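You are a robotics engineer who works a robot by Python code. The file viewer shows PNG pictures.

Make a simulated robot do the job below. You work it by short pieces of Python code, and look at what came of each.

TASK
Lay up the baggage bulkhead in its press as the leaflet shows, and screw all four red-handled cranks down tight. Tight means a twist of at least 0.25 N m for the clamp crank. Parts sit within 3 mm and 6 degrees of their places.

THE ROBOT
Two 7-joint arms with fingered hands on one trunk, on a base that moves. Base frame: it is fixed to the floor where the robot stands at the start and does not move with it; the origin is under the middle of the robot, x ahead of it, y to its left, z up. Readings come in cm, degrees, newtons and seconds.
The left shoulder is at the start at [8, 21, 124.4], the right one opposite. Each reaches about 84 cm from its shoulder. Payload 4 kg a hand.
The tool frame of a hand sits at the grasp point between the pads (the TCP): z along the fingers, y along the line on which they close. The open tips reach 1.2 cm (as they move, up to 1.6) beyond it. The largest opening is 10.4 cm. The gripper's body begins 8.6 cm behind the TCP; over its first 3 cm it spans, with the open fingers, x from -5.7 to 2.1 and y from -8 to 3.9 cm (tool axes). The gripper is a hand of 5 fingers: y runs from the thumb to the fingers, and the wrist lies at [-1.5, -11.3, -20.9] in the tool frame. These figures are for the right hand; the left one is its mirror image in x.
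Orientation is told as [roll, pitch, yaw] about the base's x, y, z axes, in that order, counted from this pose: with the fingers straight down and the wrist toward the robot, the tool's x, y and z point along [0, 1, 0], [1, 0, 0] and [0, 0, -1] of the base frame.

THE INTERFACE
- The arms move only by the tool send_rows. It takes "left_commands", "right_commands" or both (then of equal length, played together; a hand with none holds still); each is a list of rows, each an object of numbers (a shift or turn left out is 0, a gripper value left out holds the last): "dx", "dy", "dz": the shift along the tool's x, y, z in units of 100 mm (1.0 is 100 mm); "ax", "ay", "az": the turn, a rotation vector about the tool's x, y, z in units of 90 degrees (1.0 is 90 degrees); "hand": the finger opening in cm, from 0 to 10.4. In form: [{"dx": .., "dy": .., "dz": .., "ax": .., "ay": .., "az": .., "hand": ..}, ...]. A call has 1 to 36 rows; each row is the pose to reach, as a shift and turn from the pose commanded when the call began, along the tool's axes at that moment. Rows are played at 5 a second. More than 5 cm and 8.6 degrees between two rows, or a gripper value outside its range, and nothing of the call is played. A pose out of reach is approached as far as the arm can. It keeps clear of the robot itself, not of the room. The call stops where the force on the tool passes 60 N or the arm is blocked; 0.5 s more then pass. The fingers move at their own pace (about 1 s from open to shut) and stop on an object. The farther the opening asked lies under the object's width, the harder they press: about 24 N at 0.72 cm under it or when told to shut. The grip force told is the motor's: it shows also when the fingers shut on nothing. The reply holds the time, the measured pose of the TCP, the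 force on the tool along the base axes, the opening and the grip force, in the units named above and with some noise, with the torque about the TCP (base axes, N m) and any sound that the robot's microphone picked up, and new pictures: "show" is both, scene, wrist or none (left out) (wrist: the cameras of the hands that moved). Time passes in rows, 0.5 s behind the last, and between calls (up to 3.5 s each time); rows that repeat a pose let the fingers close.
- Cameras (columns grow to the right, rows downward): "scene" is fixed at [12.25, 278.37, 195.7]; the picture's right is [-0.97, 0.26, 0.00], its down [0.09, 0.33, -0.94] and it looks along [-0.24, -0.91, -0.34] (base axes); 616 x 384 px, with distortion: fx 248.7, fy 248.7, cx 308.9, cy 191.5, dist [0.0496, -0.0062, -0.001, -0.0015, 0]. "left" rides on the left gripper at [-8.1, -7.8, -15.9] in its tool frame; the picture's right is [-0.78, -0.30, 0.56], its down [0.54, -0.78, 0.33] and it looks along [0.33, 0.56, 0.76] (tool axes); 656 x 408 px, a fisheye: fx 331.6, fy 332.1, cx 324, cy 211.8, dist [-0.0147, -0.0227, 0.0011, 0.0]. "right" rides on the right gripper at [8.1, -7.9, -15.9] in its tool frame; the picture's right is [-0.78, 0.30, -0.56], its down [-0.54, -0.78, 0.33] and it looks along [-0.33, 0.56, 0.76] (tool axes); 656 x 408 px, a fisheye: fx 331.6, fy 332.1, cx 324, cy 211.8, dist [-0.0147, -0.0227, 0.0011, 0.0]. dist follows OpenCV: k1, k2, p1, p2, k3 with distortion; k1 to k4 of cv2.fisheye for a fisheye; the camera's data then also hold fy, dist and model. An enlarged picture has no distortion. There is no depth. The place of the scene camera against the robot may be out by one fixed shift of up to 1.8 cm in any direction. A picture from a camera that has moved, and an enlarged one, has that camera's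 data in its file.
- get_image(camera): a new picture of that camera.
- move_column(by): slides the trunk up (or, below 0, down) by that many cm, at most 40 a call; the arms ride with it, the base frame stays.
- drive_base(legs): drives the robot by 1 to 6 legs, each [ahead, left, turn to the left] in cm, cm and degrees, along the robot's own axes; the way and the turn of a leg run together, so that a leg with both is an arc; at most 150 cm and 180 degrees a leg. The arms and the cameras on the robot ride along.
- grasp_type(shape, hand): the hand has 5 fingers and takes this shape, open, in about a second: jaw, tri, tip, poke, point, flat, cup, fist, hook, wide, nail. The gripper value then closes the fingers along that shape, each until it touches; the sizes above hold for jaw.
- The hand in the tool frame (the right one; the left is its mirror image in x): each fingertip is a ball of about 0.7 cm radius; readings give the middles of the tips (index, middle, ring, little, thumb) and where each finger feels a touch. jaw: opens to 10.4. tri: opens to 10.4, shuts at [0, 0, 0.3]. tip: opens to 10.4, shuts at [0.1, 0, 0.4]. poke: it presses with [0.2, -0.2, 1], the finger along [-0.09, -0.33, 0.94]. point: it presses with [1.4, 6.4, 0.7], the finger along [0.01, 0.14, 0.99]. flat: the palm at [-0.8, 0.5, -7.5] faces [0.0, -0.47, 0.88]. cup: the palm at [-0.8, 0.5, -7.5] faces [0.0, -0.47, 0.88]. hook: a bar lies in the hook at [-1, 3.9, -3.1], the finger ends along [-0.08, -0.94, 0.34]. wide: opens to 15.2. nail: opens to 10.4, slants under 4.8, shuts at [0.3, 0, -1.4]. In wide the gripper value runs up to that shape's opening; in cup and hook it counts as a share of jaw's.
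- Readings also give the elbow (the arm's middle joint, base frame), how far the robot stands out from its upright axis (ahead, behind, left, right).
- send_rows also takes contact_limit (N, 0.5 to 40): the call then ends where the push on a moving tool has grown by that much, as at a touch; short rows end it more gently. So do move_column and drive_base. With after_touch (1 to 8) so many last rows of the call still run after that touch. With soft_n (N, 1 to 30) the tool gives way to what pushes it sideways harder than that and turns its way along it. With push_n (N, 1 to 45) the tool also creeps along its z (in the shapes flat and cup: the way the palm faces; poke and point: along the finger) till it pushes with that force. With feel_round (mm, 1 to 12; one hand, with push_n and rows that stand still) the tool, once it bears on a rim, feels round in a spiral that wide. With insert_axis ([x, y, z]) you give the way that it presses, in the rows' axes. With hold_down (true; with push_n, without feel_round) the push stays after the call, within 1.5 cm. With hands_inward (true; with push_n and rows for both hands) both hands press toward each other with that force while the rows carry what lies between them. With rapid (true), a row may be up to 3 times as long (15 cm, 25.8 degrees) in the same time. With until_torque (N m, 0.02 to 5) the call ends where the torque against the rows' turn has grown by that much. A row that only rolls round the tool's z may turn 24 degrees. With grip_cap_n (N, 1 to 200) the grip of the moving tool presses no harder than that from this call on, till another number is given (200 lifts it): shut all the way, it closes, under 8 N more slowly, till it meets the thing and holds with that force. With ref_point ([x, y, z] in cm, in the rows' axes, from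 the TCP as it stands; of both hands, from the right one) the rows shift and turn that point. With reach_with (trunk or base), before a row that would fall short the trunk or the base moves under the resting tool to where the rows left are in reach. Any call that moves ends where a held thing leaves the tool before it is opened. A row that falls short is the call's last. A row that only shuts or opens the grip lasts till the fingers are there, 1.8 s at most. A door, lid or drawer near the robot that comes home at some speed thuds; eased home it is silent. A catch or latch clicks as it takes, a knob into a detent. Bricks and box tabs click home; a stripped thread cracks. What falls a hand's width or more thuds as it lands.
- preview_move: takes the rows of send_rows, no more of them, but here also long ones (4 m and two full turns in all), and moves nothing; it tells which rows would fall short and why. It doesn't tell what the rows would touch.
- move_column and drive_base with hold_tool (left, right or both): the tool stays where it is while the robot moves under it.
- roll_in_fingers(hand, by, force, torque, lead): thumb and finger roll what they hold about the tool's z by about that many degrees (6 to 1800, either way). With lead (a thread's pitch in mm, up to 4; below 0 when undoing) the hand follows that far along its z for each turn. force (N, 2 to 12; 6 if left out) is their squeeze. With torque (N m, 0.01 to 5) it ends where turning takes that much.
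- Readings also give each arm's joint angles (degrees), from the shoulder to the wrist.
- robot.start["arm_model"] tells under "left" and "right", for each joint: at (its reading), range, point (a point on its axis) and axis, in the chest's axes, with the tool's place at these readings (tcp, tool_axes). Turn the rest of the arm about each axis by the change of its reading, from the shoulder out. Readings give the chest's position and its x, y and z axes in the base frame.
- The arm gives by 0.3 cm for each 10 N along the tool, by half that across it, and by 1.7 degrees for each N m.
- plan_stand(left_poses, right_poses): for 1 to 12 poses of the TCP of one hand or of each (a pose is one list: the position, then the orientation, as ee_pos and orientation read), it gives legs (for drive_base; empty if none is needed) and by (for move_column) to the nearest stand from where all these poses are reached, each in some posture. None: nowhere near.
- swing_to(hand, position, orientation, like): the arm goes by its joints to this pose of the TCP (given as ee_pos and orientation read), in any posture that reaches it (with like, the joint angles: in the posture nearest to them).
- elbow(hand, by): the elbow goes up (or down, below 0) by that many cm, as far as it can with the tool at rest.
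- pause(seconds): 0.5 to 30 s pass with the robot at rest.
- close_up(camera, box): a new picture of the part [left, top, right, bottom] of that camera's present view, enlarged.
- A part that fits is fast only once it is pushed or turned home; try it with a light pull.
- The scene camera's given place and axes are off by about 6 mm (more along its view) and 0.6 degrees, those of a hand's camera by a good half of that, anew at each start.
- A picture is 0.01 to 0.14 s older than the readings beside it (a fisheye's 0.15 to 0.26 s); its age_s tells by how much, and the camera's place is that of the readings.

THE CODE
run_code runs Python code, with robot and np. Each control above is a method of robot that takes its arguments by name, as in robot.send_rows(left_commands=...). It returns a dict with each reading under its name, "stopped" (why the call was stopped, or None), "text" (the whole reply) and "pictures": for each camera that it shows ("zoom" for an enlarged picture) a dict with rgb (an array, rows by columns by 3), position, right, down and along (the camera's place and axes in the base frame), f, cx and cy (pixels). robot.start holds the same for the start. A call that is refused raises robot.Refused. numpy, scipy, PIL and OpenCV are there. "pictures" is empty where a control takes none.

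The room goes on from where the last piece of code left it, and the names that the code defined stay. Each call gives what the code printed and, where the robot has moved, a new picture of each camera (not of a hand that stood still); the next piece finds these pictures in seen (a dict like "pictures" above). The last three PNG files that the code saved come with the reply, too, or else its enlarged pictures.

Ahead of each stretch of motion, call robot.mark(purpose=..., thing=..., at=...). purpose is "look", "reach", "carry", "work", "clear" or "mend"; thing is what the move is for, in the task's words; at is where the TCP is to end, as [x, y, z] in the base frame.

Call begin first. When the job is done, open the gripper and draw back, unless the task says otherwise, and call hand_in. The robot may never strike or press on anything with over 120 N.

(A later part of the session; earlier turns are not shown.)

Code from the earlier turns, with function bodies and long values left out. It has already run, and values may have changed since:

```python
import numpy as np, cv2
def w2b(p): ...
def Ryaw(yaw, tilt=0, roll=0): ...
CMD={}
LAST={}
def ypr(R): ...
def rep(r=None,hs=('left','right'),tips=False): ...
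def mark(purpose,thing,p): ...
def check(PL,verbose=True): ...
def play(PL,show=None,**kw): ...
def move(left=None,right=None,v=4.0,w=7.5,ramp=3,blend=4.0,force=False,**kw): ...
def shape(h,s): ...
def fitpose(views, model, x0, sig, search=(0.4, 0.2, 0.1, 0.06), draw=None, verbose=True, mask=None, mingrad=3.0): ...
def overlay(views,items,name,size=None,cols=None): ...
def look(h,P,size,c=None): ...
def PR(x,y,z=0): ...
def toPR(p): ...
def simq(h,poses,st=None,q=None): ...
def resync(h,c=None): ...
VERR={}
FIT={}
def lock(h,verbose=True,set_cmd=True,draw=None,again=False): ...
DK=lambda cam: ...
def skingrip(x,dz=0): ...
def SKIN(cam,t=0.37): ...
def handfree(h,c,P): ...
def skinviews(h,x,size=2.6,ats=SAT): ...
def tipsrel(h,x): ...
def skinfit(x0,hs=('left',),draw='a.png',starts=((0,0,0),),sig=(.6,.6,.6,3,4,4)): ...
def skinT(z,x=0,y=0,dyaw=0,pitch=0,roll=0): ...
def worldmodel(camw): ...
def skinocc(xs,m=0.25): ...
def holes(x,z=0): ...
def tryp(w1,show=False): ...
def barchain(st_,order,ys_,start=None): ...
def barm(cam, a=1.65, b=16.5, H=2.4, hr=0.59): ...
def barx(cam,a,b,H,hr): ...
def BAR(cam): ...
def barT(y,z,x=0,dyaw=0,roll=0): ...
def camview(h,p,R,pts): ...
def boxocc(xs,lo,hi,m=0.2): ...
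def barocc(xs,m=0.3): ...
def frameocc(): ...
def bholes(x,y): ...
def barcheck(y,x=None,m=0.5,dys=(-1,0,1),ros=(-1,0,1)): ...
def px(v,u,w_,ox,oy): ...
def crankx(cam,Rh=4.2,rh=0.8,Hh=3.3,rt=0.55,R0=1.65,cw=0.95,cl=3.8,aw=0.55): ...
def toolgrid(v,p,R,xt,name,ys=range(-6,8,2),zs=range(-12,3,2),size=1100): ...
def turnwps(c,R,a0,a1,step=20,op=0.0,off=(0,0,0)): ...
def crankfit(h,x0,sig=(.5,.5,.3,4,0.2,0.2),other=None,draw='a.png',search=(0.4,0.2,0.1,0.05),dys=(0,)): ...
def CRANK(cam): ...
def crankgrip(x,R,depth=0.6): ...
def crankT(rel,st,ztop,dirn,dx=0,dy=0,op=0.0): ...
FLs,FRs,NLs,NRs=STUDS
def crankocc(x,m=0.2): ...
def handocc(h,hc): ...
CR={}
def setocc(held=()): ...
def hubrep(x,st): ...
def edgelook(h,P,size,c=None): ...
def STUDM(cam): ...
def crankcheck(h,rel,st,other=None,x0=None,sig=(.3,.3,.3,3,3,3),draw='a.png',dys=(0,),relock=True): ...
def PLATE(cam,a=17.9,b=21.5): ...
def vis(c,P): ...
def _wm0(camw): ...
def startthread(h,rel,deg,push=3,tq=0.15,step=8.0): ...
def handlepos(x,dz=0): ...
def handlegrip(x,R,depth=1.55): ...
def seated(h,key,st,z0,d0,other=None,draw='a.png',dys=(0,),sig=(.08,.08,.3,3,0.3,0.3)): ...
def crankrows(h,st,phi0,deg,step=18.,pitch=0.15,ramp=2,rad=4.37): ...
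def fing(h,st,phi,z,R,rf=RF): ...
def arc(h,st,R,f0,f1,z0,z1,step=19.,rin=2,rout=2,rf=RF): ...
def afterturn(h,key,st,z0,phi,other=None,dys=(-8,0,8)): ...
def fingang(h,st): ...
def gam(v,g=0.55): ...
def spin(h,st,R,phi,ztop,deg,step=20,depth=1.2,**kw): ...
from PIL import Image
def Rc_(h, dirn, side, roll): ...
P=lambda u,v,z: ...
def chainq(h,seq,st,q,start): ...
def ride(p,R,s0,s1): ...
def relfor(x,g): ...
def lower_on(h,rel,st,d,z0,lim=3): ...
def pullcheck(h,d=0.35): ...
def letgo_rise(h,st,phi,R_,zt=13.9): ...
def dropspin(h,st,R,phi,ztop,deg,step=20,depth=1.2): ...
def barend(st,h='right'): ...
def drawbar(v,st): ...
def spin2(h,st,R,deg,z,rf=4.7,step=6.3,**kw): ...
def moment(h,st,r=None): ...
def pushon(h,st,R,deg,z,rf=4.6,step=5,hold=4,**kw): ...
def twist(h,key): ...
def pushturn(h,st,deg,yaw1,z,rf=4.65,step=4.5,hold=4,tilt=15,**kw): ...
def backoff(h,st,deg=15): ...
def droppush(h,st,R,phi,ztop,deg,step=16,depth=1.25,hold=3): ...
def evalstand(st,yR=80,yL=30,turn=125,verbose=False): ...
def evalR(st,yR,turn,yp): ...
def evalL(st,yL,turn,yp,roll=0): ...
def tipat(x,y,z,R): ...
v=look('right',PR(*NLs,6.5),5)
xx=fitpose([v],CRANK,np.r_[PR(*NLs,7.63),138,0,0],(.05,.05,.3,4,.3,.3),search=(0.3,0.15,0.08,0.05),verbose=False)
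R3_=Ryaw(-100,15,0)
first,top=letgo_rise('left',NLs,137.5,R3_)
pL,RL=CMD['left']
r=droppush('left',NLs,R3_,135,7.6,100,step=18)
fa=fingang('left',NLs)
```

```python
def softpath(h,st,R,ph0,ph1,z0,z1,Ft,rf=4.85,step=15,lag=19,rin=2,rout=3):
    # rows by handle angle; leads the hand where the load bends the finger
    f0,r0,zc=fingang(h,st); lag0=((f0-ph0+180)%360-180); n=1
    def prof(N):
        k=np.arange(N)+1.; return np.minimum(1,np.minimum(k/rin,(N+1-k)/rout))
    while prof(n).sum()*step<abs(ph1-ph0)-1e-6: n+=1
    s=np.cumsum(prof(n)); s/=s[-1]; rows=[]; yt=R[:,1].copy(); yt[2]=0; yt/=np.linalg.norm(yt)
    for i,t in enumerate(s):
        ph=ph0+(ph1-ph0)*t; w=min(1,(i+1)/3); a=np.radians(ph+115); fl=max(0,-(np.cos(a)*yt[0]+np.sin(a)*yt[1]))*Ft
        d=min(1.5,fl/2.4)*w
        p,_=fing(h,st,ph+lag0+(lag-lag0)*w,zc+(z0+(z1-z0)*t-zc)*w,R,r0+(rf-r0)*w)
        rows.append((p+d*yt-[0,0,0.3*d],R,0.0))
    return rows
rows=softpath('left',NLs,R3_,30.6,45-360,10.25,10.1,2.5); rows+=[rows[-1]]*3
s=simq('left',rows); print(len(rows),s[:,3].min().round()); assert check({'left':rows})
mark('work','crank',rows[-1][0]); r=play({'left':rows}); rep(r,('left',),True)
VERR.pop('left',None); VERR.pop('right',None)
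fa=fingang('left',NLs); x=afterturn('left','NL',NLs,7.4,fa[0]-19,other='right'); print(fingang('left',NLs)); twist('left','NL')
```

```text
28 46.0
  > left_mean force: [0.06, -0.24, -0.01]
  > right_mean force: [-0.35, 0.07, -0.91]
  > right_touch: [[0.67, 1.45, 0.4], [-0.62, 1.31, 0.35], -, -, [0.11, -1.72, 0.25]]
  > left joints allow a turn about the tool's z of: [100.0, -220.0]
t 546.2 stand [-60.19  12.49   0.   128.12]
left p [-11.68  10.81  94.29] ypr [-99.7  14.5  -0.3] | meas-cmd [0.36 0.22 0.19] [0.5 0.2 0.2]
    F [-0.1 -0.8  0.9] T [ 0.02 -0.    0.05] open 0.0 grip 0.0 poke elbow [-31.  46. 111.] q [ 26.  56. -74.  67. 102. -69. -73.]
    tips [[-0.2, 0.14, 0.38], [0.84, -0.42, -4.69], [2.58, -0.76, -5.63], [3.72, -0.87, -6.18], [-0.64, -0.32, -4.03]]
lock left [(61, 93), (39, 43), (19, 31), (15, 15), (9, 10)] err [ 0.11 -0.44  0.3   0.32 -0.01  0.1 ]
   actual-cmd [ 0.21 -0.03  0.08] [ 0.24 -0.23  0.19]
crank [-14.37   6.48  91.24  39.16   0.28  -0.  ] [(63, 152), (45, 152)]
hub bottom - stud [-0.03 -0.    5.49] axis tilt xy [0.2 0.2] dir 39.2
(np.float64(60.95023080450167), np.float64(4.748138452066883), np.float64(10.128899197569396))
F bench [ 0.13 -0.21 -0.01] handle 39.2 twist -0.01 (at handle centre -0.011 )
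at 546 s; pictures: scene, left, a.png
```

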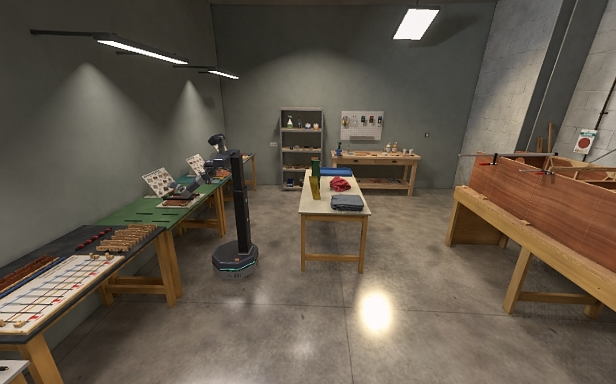

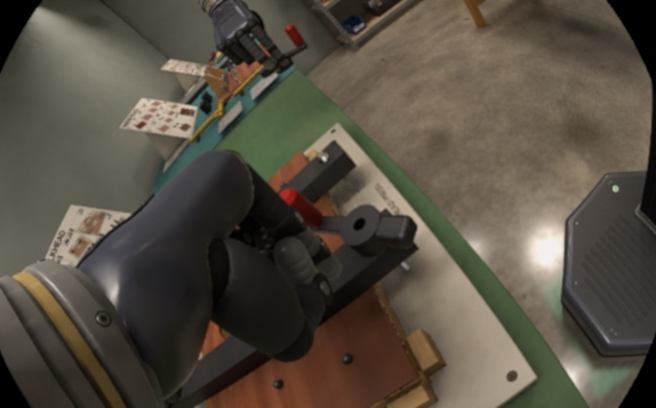

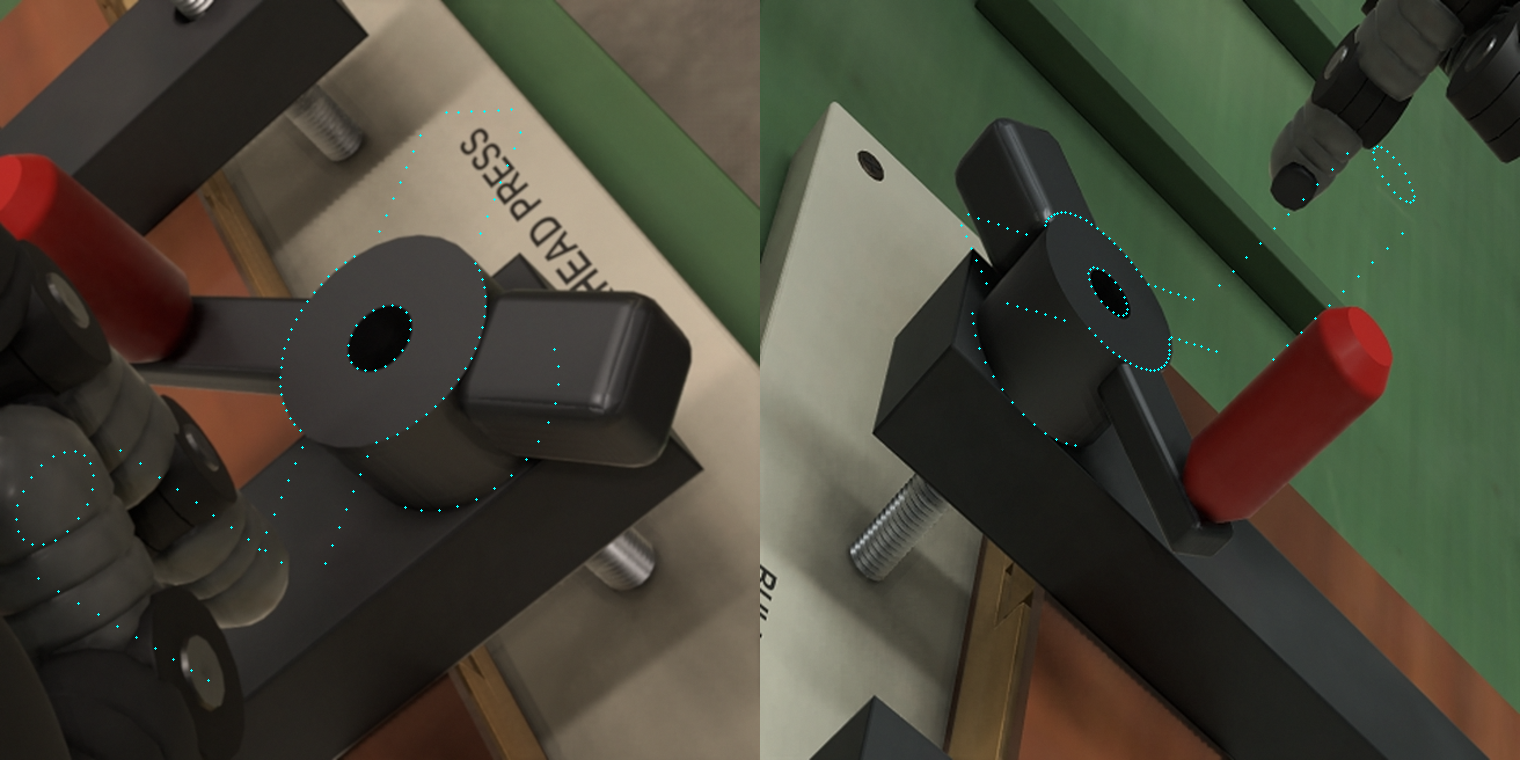

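```python
x=afterturn('left','NL',NLs,7.5,-37,other='right',dys=(-10,0,10)); phN=x[3]
def swingrows(h,st,f1,yaw1,z,rf=4.6,tilt=15,w=8.3):
    f0,r0,z0=fingang(h,st); y0,t0,_=ypr(CMD[h][1]); f1=f0+((f1-f0+180)%360-180); y0=yaw1+((y0-yaw1+180)%360-180)
    n=1
    def prof(N):
        k=np.arange(N)+1.; return np.minimum(1,np.minimum(k/2,(N+1-k)/2))
    while prof(n).sum()*w<abs(yaw1-y0): n+=1
    s=np.cumsum(prof(n)); s/=s[-1]; rows=[]
    for i,t in enumerate(s):
        u=min(1,(i+1)/2) if f1>f0 else t
        rows.append(fing(h,st,f0+(f1-f0)*u,z0+(z-z0)*t,Ryaw(y0+(yaw1-y0)*t,t0+(tilt-t0)*t,0),r0+(rf-r0)*u)+(0.0,))
    return rows
def strokerows(h,st,f0,f1,y0,y1,z0,z1,rf=4.6,step=20,tilt=15,rin=2,rout=2):
    n=1
    def prof(N):
        k=np.arange(N)+1.; return np.minimum(1,np.minimum(k/rin,(N+1-k)/rout))
    while prof(n).sum()*step<abs(f1-f0) or prof(n).sum()*8.3<abs(y1-y0): n+=1
    s=np.cumsum(prof(n)); s/=s[-1]
    return [fing(h,st,f0+(f1-f0)*t,z0+(z1-z0)*t,Ryaw(y0+(y1-y0)*t,tilt,0),rf)+(0.0,) for t in s]
r1=swingrows('left',NLs,phN+30,-33,10.2); r2=strokerows('left',NLs,phN+30,-380+19,-33,-150,10.2,10.05)
s=simq('left',r1+r2); print(len(r1),len(r2),s[:,3].min().round(),s[:,4].max().round(2),s[:,2].min().round(),s[-1].round()); print(s[:,3].round())
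```

```text
lock left [(63, 95), (39, 43), (18, 31), (11, 11), (9, 10)] err [ 0.11 -0.45  0.28  0.32 -0.01  0.09]
   actual-cmd [0.   0.   0.01] [-0.01  0.02  0.02]
crank [-14.33   6.46  91.25 -49.5    0.1    0.03] [(76, 141), (123, 152)]
hub bottom - stud [ 0.01 -0.01  5.49] axis tilt xy [ 0.  -0.1] dir -49.5
10 19 0.0 2.13 104.0 [ -24.   26.  120.    0.    2.  -18.   75.  -84.    2.  124. -106. -129.]
[50. 56. 62. 66. 63. 60. 57. 56. 54. 54. 55. 55. 55. 55. 54. 54. 52. 51. 52. 54. 57. 50. 42. 35. 28. 20.  0.  0.  0.]
at 546 s; pictures: a.png
```

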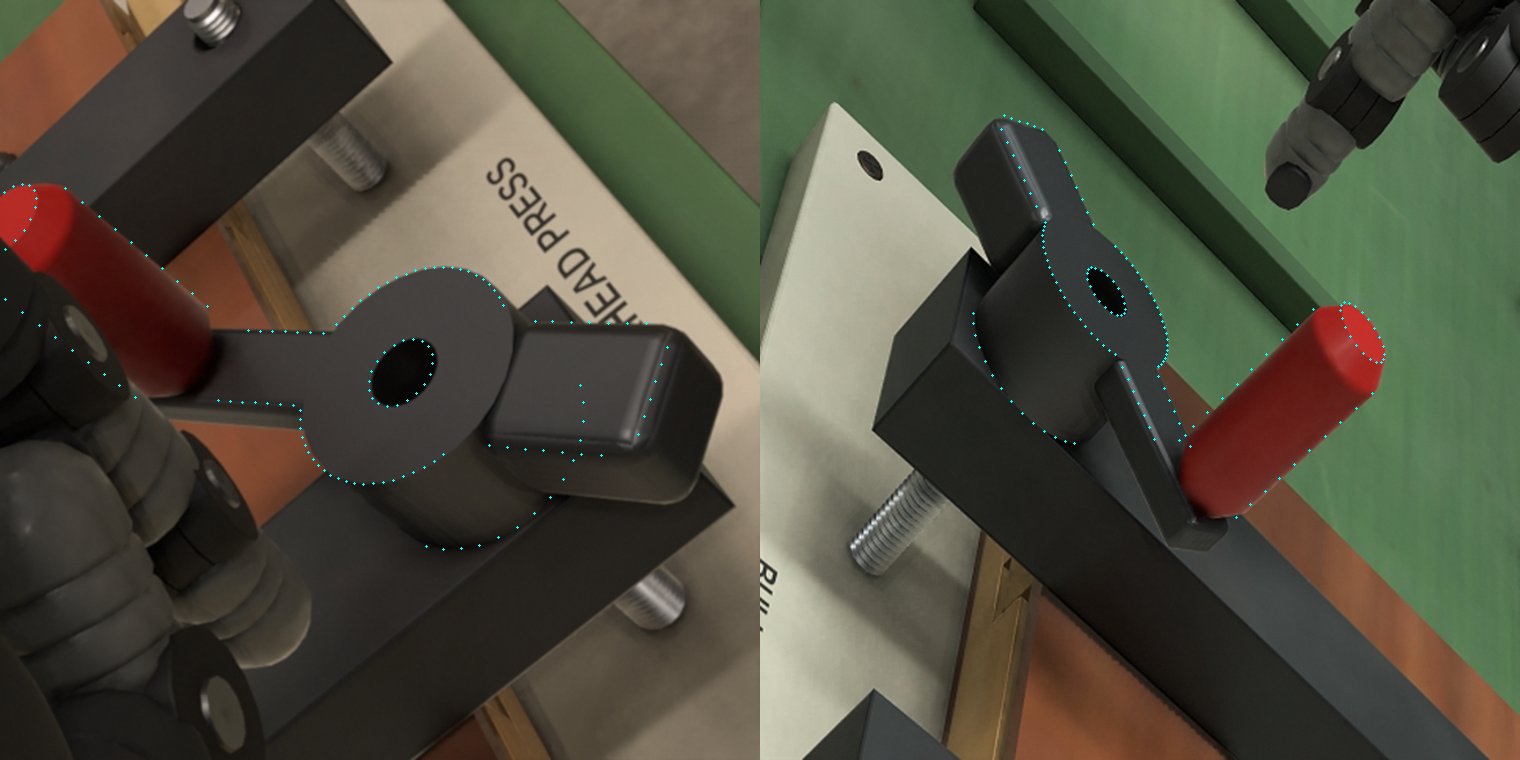

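```python
r1=swingrows('left',NLs,phN+30,-43,10.2); r2=strokerows('left',NLs,phN+30,-362+19,-43,-132,10.2,10.05,rf=4.7,step=19)
rows=r1+r2+[r2[-1]]*2
s=simq('left',rows); print(len(r1),len(r2),s[:,3].min().round(),s[:,4].max().round(2),s[:,2].min().round(),s[-1].round()); assert s[:,3].min()>10 and check({'left':rows})
mark('work','crank',rows[-1][0]); r=play({'left':rows}); rep(r,('left',),True)
VERR.pop('left',None); VERR.pop('right',None); resync('left')
fa=fingang('left',NLs); x=afterturn('left','NL',NLs,7.37,fa[0]-19,other='right'); print(fingang('left',NLs)); twist('left','NL')
```

```text
8 19 13.0 0.0 106.0 [ -24.   32.  118.   13.    0.   -8.   72.  -78.   15.  122.  -96. -114.]
  > left_mean force: [2.37, 2.87, 0.52]
  > left_touch: [[-0.01, 0.76, -0.37], -, -, -, -]
  > right_mean force: [0.04, -0.09, -1.69]
  > right_touch: [[0.74, 1.37, 0.4], [-0.64, 1.23, 0.29], -, -, [0.07, -1.71, 0.36]]
  > left joints allow a turn about the tool's z of: [0.0, -240.0]
t 552.5 stand [-60.19  12.49   0.   128.2 ]
left p [-9.5   8.08 94.25] ypr [-131.9   15.3    0. ] | meas-cmd [0.2  0.4  0.15] [-0.2  0.2  0.1]
    F [2.2 3.5 0.6] T [ 0.    0.   -0.01] open 0.0 grip 0.0 poke elbow [-24.  33. 118.] q [  -5.   71.  -73.   18.  117.  -96. -112.]
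    tips [[-0.27, -0.29, 0.1], [0.84, -0.42, -4.69], [2.58, -0.76, -5.63], [3.72, -0.87, -6.18], [-0.64, -0.32, -4.03]]
left cam-cmd [0.3  0.29 0.14] [-0.22  0.21  0.17] cam-meas [ 0.1  -0.12 -0.01]
lock left [(57, 57), (28, 33), (9, 12), (13, 16), (10, 10)] err [-0.02 -0.13  0.21  0.24 -0.24  0.02]
   actual-cmd [-0.29  0.07  0.  ] [-0.15 -0.19 -0.05]
crank [-14.39   6.44  91.16   3.62   0.08   0.15] [(104, 152), (96, 152)]
hub bottom - stud [-0.04 -0.03  5.4 ] axis tilt xy [ 0.1 -0.1] dir 3.6
(np.float64(20.982964779606007), np.float64(4.8271358513367595), np.float64(10.192765274709316))
F bench [1.42 3.44 0.52] handle 3.6 twist 0.132 (at handle centre 0.146 )
at 552 s; pictures: scene, left, a.png
```

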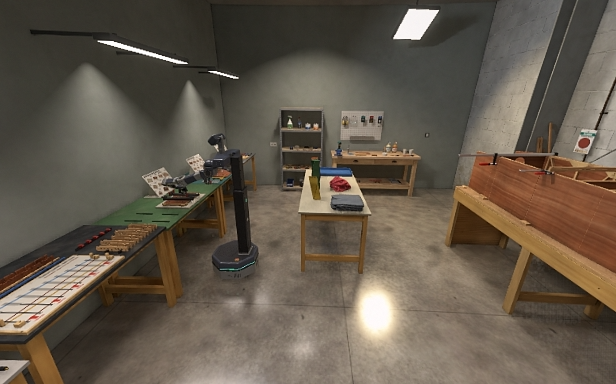

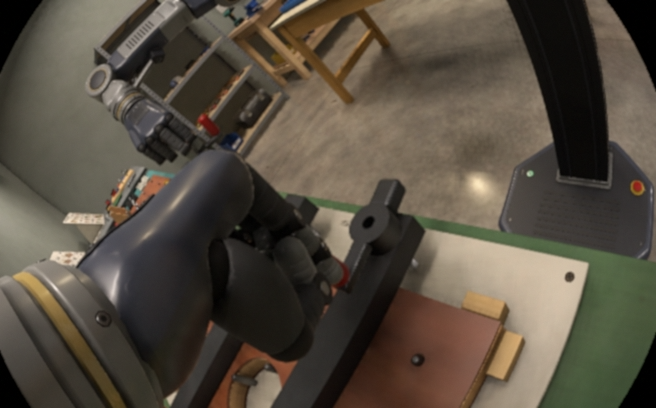

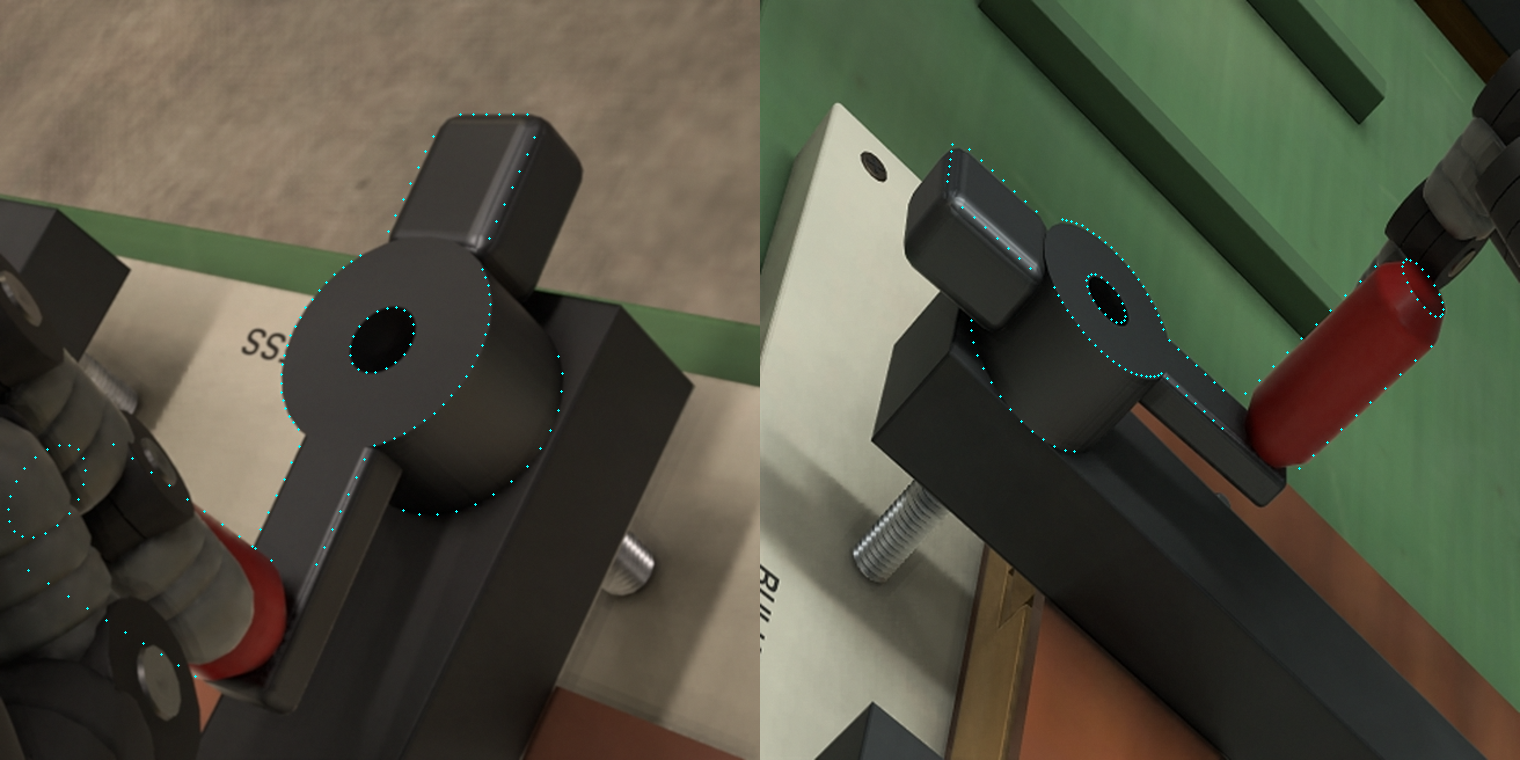

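```python
def cycle(ph,z0,end=0,y0=-4,y1=-130,step=21):
    r1=swingrows('left',NLs,ph+30,y0,z0+2.75); r2=strokerows('left',NLs,ph+30,end-360+19,y0,y1,z0+2.75,z0+2.6,rf=4.65,step=step)
    rows=r1+r2
    s=simq('left',rows); print(len(r1),len(r2),s[:,3].min().round(),s[:,4].max().round(2),s[:,2].min().round(),s[-1].round()); assert len(rows)<=36 and s[:,3].min()>10 and check({'left':rows})
    mark('work','crank',rows[-1][0]); r=play({'left':rows}); rep(r,('left',),True); LAST['left_mean force']=LAST['left_force']
    VERR.pop('left',None); VERR.pop('right',None); resync('left')
    fa=fingang('left',NLs); x=afterturn('left','NL',NLs,z0-0.15,fa[0]-19,other='right'); print(fingang('left',NLs)); twist('left','NL'); return x
x=cycle(3.6,7.39)
```

```text
17 19 18.0 0.0 103.0 [ -24.   33.  119.   18.    0.   -4.   72.  -83.   20.  127.  -92. -111.]
  > left_touch: [[0.21, 0.45, 0.11], -, -, -, -]
  > right_touch: [[0.81, 1.46, 0.39], [-0.72, 1.17, 0.37], -, -, [0.12, -1.68, 0.24]]
  > left joints allow a turn about the tool's z of: [10.0, -80.0]
t 560.2 stand [-60.19  12.5    0.   128.2 ]
left p [-9.86  8.02 93.86] ypr [-130.    14.9   -0.8] | meas-cmd [-0.06  0.2  -0.18] [ 0.6  0.5 -0.2]
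    F [-0.6  6.3  1. ] T [-0.01 -0.01 -0.03] open 0.0 grip 0.1 poke elbow [-24.  34. 118.] q [  -3.   71.  -82.   22.  125.  -93. -110.]
    tips [[-0.29, -0.33, 0.25], [0.84, -0.42, -4.69], [2.58, -0.76, -5.63], [3.72, -0.87, -6.18], [-0.62, -0.39, -4.09]]
left cam-cmd [-0.2   0.   -0.28] [ 0.64  0.48 -0.16] cam-meas [-0.14 -0.19 -0.1 ]
lock left [(56, 56), (28, 33), (14, 18), (10, 12), (10, 10)] err [ 0.03 -0.12  0.08  0.05 -0.08 -0.02]
   actual-cmd [-0.07 -0.    0.06] [-0.13 -0.07 -0.  ]
crank [-14.34   6.48  91.06   1.32   0.18  -0.02] [(80, 148), (125, 152)]
hub bottom - stud [0.   0.01 5.3 ] axis tilt xy [0.2 0. ] dir 1.3
(np.float64(20.239377748755885), np.float64(4.392298029660649), np.float64(9.763760822015016))
F bench [-0.59  6.31  1.  ] handle 1.3 twist 0.28 (at handle centre 0.276 )
at 560 s; pictures: scene, left, a.png
```

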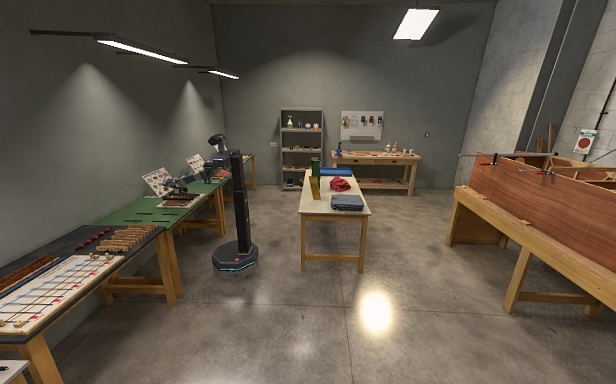

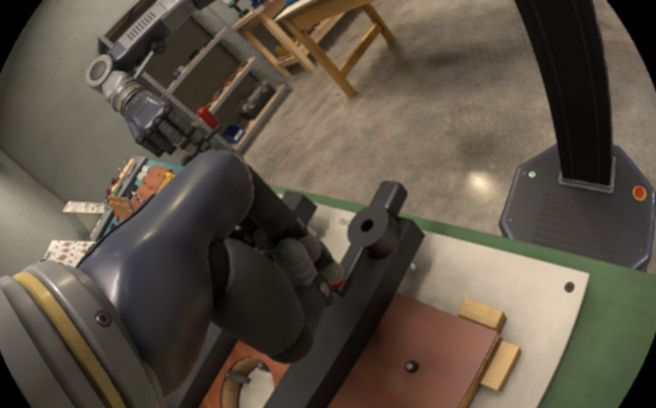

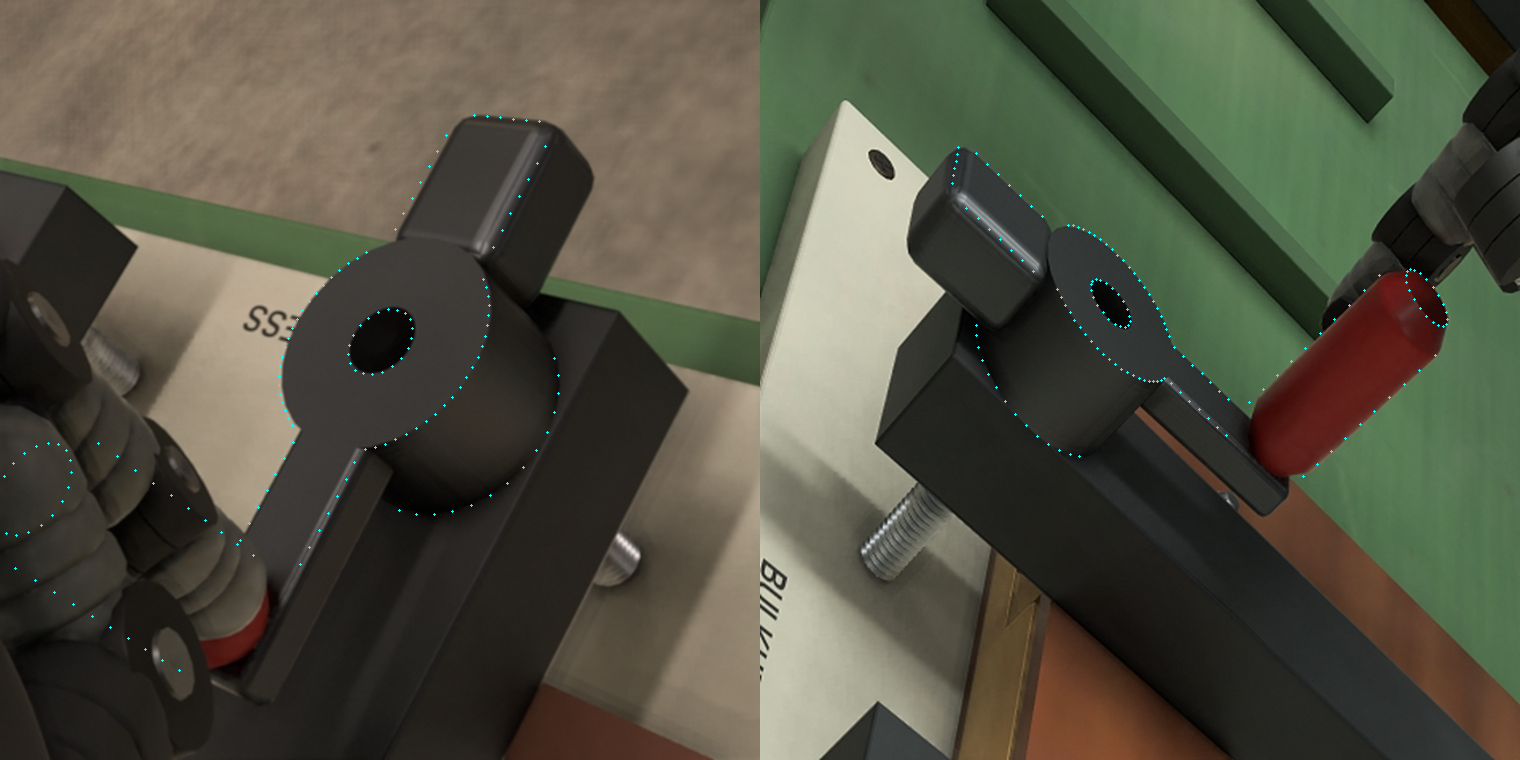

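```python
import os,glob
fs=sorted(glob.glob('/workdir/runs/start0/*'),key=os.path.getmtime); print(len(fs))
print([os.path.basename(f) for f in fs if 'zoom' not in f][-130:])
im=Image.open([f for f in fs if f.endswith('left.png')][-1]); print(im.info)
```

```text
12
['now.json', 'printed.txt', 'left.png', 'right.png', 'lib.py', 'v_scene.png', 'v_left.png', 'v_right.png', 'c.png', 'b.png', 'a.png', 'pics']
{}
at 560 s; pictures: none, as the robot has not moved
```

```python
fs=sorted(glob.glob('/workdir/runs/start0/pics/*')); print(len(fs))
print([os.path.basename(f) for f in fs if 'zoom' not in f][-175:])
im=Image.open([f for f in fs if f.endswith('left.png')][-1]); print(im.info)
```

```text
6544
['786_left.png', '790_left.json', '790_left.png', '791_left.json', '791_left.png', '794_right.json', '794_right.png', '795_right.json', '795_right.png', '800_left.json', '800_left.png', '800_right.json', '800_right.png', '800_scene.json', '800_scene.png', '801_right.json', '801_right.png', '807_left.json', '807_left.png', '808_left.json', '808_left.png', '811_right.json', '811_right.png', '812_right.json', '812_right.png', '817_left.json', '817_left.png', '817_right.json', '817_right.png', '817_scene.json', '817_scene.png', '818_left.json', '818_left.png', '819_left.json', '819_left.png', '822_left.json', '822_left.png', '822_right.json', '822_right.png', '822_scene.json', '822_scene.png', '824_scene.json', '824_scene.png', '827_left.json', '827_left.png', '828_left.json', '828_left.png', '836_right.json', '836_right.png', '837_right.json', '837_right.png', '845_right.json', '845_right.png', '847_left.json', '847_left.png', '849_left.json', '849_left.png', '849_right.json', '849_right.png', '849_scene.json', '849_scene.png', '852_left.json', '852_left.png', '853_left.json',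 '853_left.png', '861_right.json', '861_right.png', '862_right.json', '862_right.png', '870_right.json', '870_right.png', '872_left.json', '872_left.png', '874_left.json', '874_left.png', '874_right.json', '874_right.png', '874_scene.json', '874_scene.png', '878_left.json', '878_left.png', '879_left.json', '879_left.png', '884_right.json', '884_right.png', '885_right.json', '885_right.png', '890_left.json', '890_left.png', '890_right.json', '890_right.png', '890_scene.json', '890_scene.png', '894_left.json', '894_left.png', '895_left.json', '895_left.png', '899_left.json', '899_left.png', '901_right.json', '901_right.png', '902_right.json', '902_right.png', '906_right.json', '906_right.png', '908_left.json', '908_left.png', '908_right.json', '908_right.png', '908_scene.json', '908_scene.png', '911_left.json', '911_left.png', '912_left.json', '912_left.png', '920_right.json', '920_right.png', '921_right.json', '921_right.png', '929_left.json', '929_left.png', '929_right.json', '929_right.png', '929_scene.json', '929_scene.png', '932_left.json', '932_left.png', '933_left.json', '933_left.png', '941_right.json', '941_right.png', '942_right.json', '942_right.png', '950_left.json', '950_left.png', '951_right.json', '951_right.png', '954_left.json', '954_left.png', '954_right.json', '954_right.png', '954_scene.json', '954_scene.png', '957_left.json', '957_left.png', '957_right.json', '957_right.png', '957_scene.json', '957_scene.png', '960_right.json', '960_right.png', '961_right.json', '961_right.png', '969_left.json', '969_left.png', '970_left.json', '970_left.png', '978_left.json', '978_left.png', '979_right.json', '979_right.png', '985_left.json', '985_left.png', '985_right.json', '985_right.png', '985_scene.json', '985_scene.png', '988_right.json', '988_right.png', '989_right.json',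 '989_right.png', '997_left.json', '997_left.png', '998_left.json', '998_left.png']
{}
at 560 s; pictures: none, as the robot has not moved
```

```python
import json
num=lambda f:int(os.path.basename(f).split('_')[0])
js=sorted([f for f in fs if f.endswith('.json')],key=num)
print(open([f for f in js if 'left' in f][-1]).read()[:900])
print(open([f for f in js if 'zoom' in f][-1]).read()[:900])
for f in js:
    if num(f)>2620 and 'zoom' not in f and 'scene' not in f:
        d=json.load(open(f)); print(os.path.basename(f)[:-5],d.get('time',d.get('t')),np.round(w2b(np.array(d['position'])),1) if 'position' in d else '',end=' | ')
```

```text
2.4 107.2] | 2782_left None [ 13.7   2.4 107.2] | 2789_left None [ 13.7   2.4 107.2] | 2791_right None [ -6.6 -37.9 110.5] | 2792_right None [ -6.6 -37.9 110.5] | 2799_right None [ -6.6 -37.9 110.5] | 2801_right None [ -6.6 -37.9 110.5] | 2802_right None [ -6.6 -37.9 110.5] | 2804_left None [ 13.7   2.4 107.2] | 2804_right None [ -6.6 -37.9 110.5] | 2807_left None [  9.9   2.4 107.3] | 2808_left None [  9.9   2.4 107.3] | 2809_left None [  9.9   2.4 107.3] | 2816_left None [  9.9   2.4 107.3] | 2818_right None [ -6.7 -38.  110.5] | 2819_right None [ -6.7 -38.  110.5] | 2826_right None [ -6.7 -38.  110.5] | 2828_right None [ -6.7 -38.  110.5] | 2829_right None [ -6.7 -38.  110.5] | 2831_left None [  9.9   2.4 107.3] | 2831_right None [ -6.7 -38.  110.5] | 2834_left None [  8.6   3.4 107.4] | 2835_left None [  8.6   3.4 107.4] | 2842_left None [  8.6   3.4 107.4] | 2844_right None [ -6.6 -37.9 110.5] | 2845_right None [ -6.6 -37.9 110.5] | 2852_right None [ -6.6 -37.9 110.5] | 2854_right None [ -6.6 -37.9 110.5] | 2855_right None [ -6.6 -37.9 110.5] | 2857_left None [  8.6   3.4 107.4] | 2857_right None [ -6.6 -37.9 110.5] | 2860_left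 None [ 15.9   4.1 107.3] | 2861_left None [ 15.9   4.1 107.3] | 2868_left None [ 15.9   4.1 107.3] | 2870_right None [ -6.7 -38.  110.5] | 2871_right None [ -6.7 -38.  110.5] | 2878_right None [ -6.7 -38.  110.5] | 2880_right None [ -6.7 -38.  110.5] | 2881_right None [ -6.7 -38.  110.5] | 2883_left None [ 15.9   4.1 107.3] | 2883_right None [ -6.7 -38.  110.5] | 2886_left None [ 17.7   6.  107.8] | 2887_left None [ 17.7   6.  107.8] | 2894_left None [ 17.7   6.  107.8] | 2896_right None [ -6.8 -37.9 110.6] | 2897_right None [ -6.8 -37.9 110.6] | 2904_right None [ -6.8 -37.9 110.6] | 2906_right None [ -6.8 -37.9 110.6] | 2907_right None [ -6.8 -37.9 110.6] | 2909_left None [ 17.7   6.  107.8] | 2909_right None [ -6.8 -37.9 110.6] | 2912_left None [ -2.9  12.2 110.3] | 2913_left None [ -2.9  12.2 110.3] | 2914_left None [ -2.9  12.2 110.3] | 2921_left None [ -2.9  12.2 110.3] | 2923_right None [ -6.6 -37.8 110.5] | 2924_right None [ -6.6 -37.8 110.5] | 2931_right None [ -6.6 -37.8 110.5] | 2933_left None [ -2.9  12.2 110.3] | 2935_right None [ -6.6 -37.8 110.5] | 2936_right None [ -6.6 -37.8 110.5] | 2938_left None [ -2.9  12.2 110.3] | 2938_right None [ -6.6 -37.8 110.5] | 2941_left None [  4.8   8.7 107.1] | 2942_left None [  4.8   8.7 107.1] | 2949_left None [  4.8   8.7 107.1] | 2951_left None [  4.8   8.7 107.1] | 2951_right None [ -6.6 -37.8 110.5] | 2954_left None [  3.2  10.9 107.2] | 2955_left None [  3.2  10.9 107.2] | 2962_left None [  3.2  10.9 107.2] | 2964_left None [  3.2  10.9 107.2] | 2964_right None [ -6.6 -37.9 110.5] | 2967_left None [  3.   13.4 107.3] | 2968_left None [  3.   13.4 107.3] | 2975_left None [  3.   13.4 107.3] | 2977_left None [  3.   13.4 107.3] | 2977_right None [ -6.6 -37.9 110.5] | 2978_right None [ -6.6 -37.9 110.5] | 2979_right None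 [ -6.6 -37.9 110.5] | 2986_right None [ -6.6 -37.9 110.5] | 2989_left None [  3.   13.4 107.3] | 2992_left None [  2.1  11.1 112.6] | 2992_right None [ -6.6 -37.9 110.5] | 2993_left None [  2.1  11.1 112.6] | 2994_left None [  2.1  11.1 112.6] | 3001_left None [  2.1  11.1 112.6] | 3003_left None [  2.1  11.1 112.6] | 3006_left None [-32.4  12.6 112.6] | 3007_left None [-32.4  12.6 112.6] | 3008_left None [-32.4  12.6 112.6] | 3015_right None [-28.4 -36.9 110.5] | 3016_right None [-28.4 -36.9 110.5] | 3017_right None [-28.4 -36.9 110.5] | 3022_left None [-32.4  12.6 112.6] | 3023_left None [-32.4  12.6 112.6] | 3023_right None [-28.4 -36.9 110.5] | 3024_left None [-32.4  12.6 112.6] | 3026_left None [-32.4  12.6 112.6] | 3028_right None [-28.4 -36.9 110.5] | 3030_right None [-28.4 -36.9 110.5] | 3032_left None [-32.4  12.6 112.6] | 3034_right None [-28.4 -36.9 110.5] | 3036_right None [-28.4 -36.9 110.5] | 3038_right None [-28.4 -36.9 110.5] | 3040_right None [-28.4 -36.9 110.5] | 3042_right None [-28.4 -36.9 110.5] | 3044_left None [-32.4  12.6 112.6] | 3046_left None [-32.4  12.6 112.6] | 3050_right None [-28.2 -36.8 110.5] | 3051_right None [-28.2 -36.8 110.5] | 3056_right None [-28.2 -36.8 110.5] | 3058_right None [-28.2 -36.8 110.5] | 3060_left None [-25.2  10.8 103.7] | 3060_right None [-28.2 -36.8 110.5] | 3061_right None [-28.2 -36.8 110.5] | 3064_right None [-28.2 -36.8 110.5] | 3065_right None [-28.2 -36.8 110.5] | 3075_left None [ -7.4  47.7 106.2] | 3076_left None [ -7.4  47.7 106.2] | 3079_right None [-28.2 -36.7 110.5] | 3080_right None [-28.2 -36.7 110.5] | 3085_right None [-28.2 -36.7 110.5] | 3087_right None [-28.2 -36.7 110.5] | 3089_left None [ -7.4  47.7 106.2] | 3089_right None [-28.2 -36.7 110.5] | 3093_left None [ -7.4  47.6 100.2] | 3094_left None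 [ -7.4  47.6 100.2] | 3097_left None [ -7.4  47.6 100.2] | 3097_right None [-28.1 -36.7 110.5] | 3100_left None [-22.6  -0.1 110.3] | 3101_left None [-22.6  -0.1 110.3] | 3102_left None [-22.6  -0.1 110.3] | 3103_left None [-22.6  -0.1 110.3] | 3110_left None [-22.6  -0.1 110.3] | 3112_right None [-28.1 -36.8 110.5] | 3113_right None [-28.1 -36.8 110.5] | 3118_right None [-28.1 -36.8 110.5] | 3120_left None [-22.6  -0.1 110.3] | 3120_right None [-28.1 -36.8 110.5] | 3123_left None [-22.9   0.3 107.8] | 3124_left None [-22.9   0.3 107.8] | 3125_left None [-22.9   0.3 107.8] | 3126_left None [-22.9   0.3 107.8] | 3133_left None [-22.9   0.3 107.8] | 3135_right None [-28.2 -36.8 110.5] | 3136_right None [-28.2 -36.8 110.5] | 3141_right None [-28.2 -36.8 110.5] | 3143_left None [-22.9   0.3 107.8] | 3143_right None [-28.2 -36.8 110.5] | 3146_left None [-13.9  17.  107.7] | 3147_left None [-13.9  17.  107.7] | 3148_left None [-13.9  17.  107.7] | 3149_left None [-13.9  17.  107.7] | 3153_left None [-13.9  17.  107.7] | 3155_right None [-28.1 -36.8 110.5] | 3156_right None [-28.1 -36.8 110.5] | 3161_right None [-28.1 -36.8 110.5] | 3163_left None [-13.9  17.  107.7] | 3163_right None [-28.1 -36.8 110.5] | 3164_left None [-13.9  17.  107.7] | 3166_right None [-28.2 -36.9 110.5] | 3167_right None [-28.2 -36.9 110.5] | 3172_right None [-28.2 -36.9 110.5] | 3174_left None [-14.   16.9 107.7] | 3174_right None [-28.2 -36.9 110.5] | 3179_left None [-24.5  20.  111. ] | 3180_left None [-24.5  20.  111. ] | 3181_left None [-24.5  20.  111. ] | 3185_left None [-24.5  20.  111. ] | 3187_right None [-28.2 -36.8 110.5] | 3188_right None [-28.2 -36.8 110.5] | 3193_right None [-28.2 -36.8 110.5] | 3195_left None [-24.5  20.  111. ] | 3195_right None [-28.2 -36.8 110.5] | 3198_left None [-17.5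  22.8 107.7] | 3199_left None [-17.5  22.8 107.7] | 3205_left None [-17.5  22.8 107.7] | 3207_right None [-28.3 -36.9 110.5] | 3208_right None [-28.3 -36.9 110.5] | 3213_right None [-28.3 -36.9 110.5] | 3215_left None [-17.5  22.8 107.7] | 3215_right None [-28.3 -36.9 110.5] | 3218_left None [-17.7  23.4 107.8] | 3219_left None [-17.7  23.4 107.8] | 3225_left None [-17.7  23.4 107.8] | 3227_right None [-28.2 -36.8 110.5] | 3228_right None [-28.2 -36.8 110.5] | 3233_right None [-28.2 -36.8 110.5] | 3235_left None [-17.7  23.4 107.8] | 3235_right None [-28.2 -36.8 110.5] | 3236_left None [-17.7  23.4 107.8] | 3237_left None [-17.7  23.4 107.8] | 3243_left None [-17.7  23.4 107.8] | 3245_right None [-28.2 -36.8 110.5] | 3246_right None [-28.2 -36.8 110.5] | 3250_left None [ -7.6  22.2 107.5] | 3251_left None [ -7.6  22.2 107.5] | 3252_left None [ -7.6  22.2 107.5] | 3258_left None [ -7.6  22.2 107.5] | 3260_right None [-28.2 -36.8 110.4] | 3261_right None [-28.2 -36.8 110.4] | 3266_right None [-28.2 -36.8 110.4] | 3268_left None [ -7.6  22.2 107.5] | 3268_right None [-28.2 -36.8 110.4] | 3271_left None [ -8.6  21.9 107.2] | 3272_left None [ -8.6  21.9 107.2] | 3273_left None [ -8.6  21.9 107.2] | 3279_left None [ -8.6  21.9 107.2] | 3281_right None [-28.3 -36.7 110.5] | 3282_right None [-28.3 -36.7 110.5] | 3287_right None [-28.3 -36.7 110.5] | 3289_left None [ -8.6  21.9 107.2] | 3289_right None [-28.3 -36.7 110.5] |
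at 560 s; pictures: none, as the robot has not moved
```

```python
D='/workdir/runs/start0/pics/'
ims=[Image.open(D+f'{n}_right.png').crop((120,0,400,110)).resize((1400,550),Image.LANCZOS).point(lambda v:255*(v/255)**0.6) for n in (2938,2951,2964,2977,2992)]
W=Image.new('RGB',(1400,1650)); [W.paste(im,(0,550*i)) for i,im in enumerate(ims[:3])]; W.save('a.png')
W=Image.new('RGB',(1400,1100)); [W.paste(im,(0,550*i)) for i,im in enumerate(ims[3:])]; W.save('b.png')
print(open(D+'2951_left.json').read()[:700]); print(open(D+'2943_zoom.json').read()[:700])
```

```text
{"position": [89.55, -14.17, 107.07], "right": [-0.7691, -0.1746, -0.6148], "down": [0.2309, 0.821, -0.5221], "along": [0.596, -0.5435, -0.5911], "f": 331.6, "cx": 324.0, "cy": 211.8, "fy": 332.1, "dist": [-0.0147, -0.0227, 0.0011, 0.0], "model": "fisheye", "age_s": 0.184}
{"position": [89.55, -14.17, 107.07], "right": [-0.7691, -0.1746, -0.6148], "down": [0.2309, 0.821, -0.5221], "along": [0.596, -0.5435, -0.5911], "f": 968.6, "cx": -428.1, "cy": 796.7, "age_s": 0.184}
at 560 s; pictures: a.png, b.png
```

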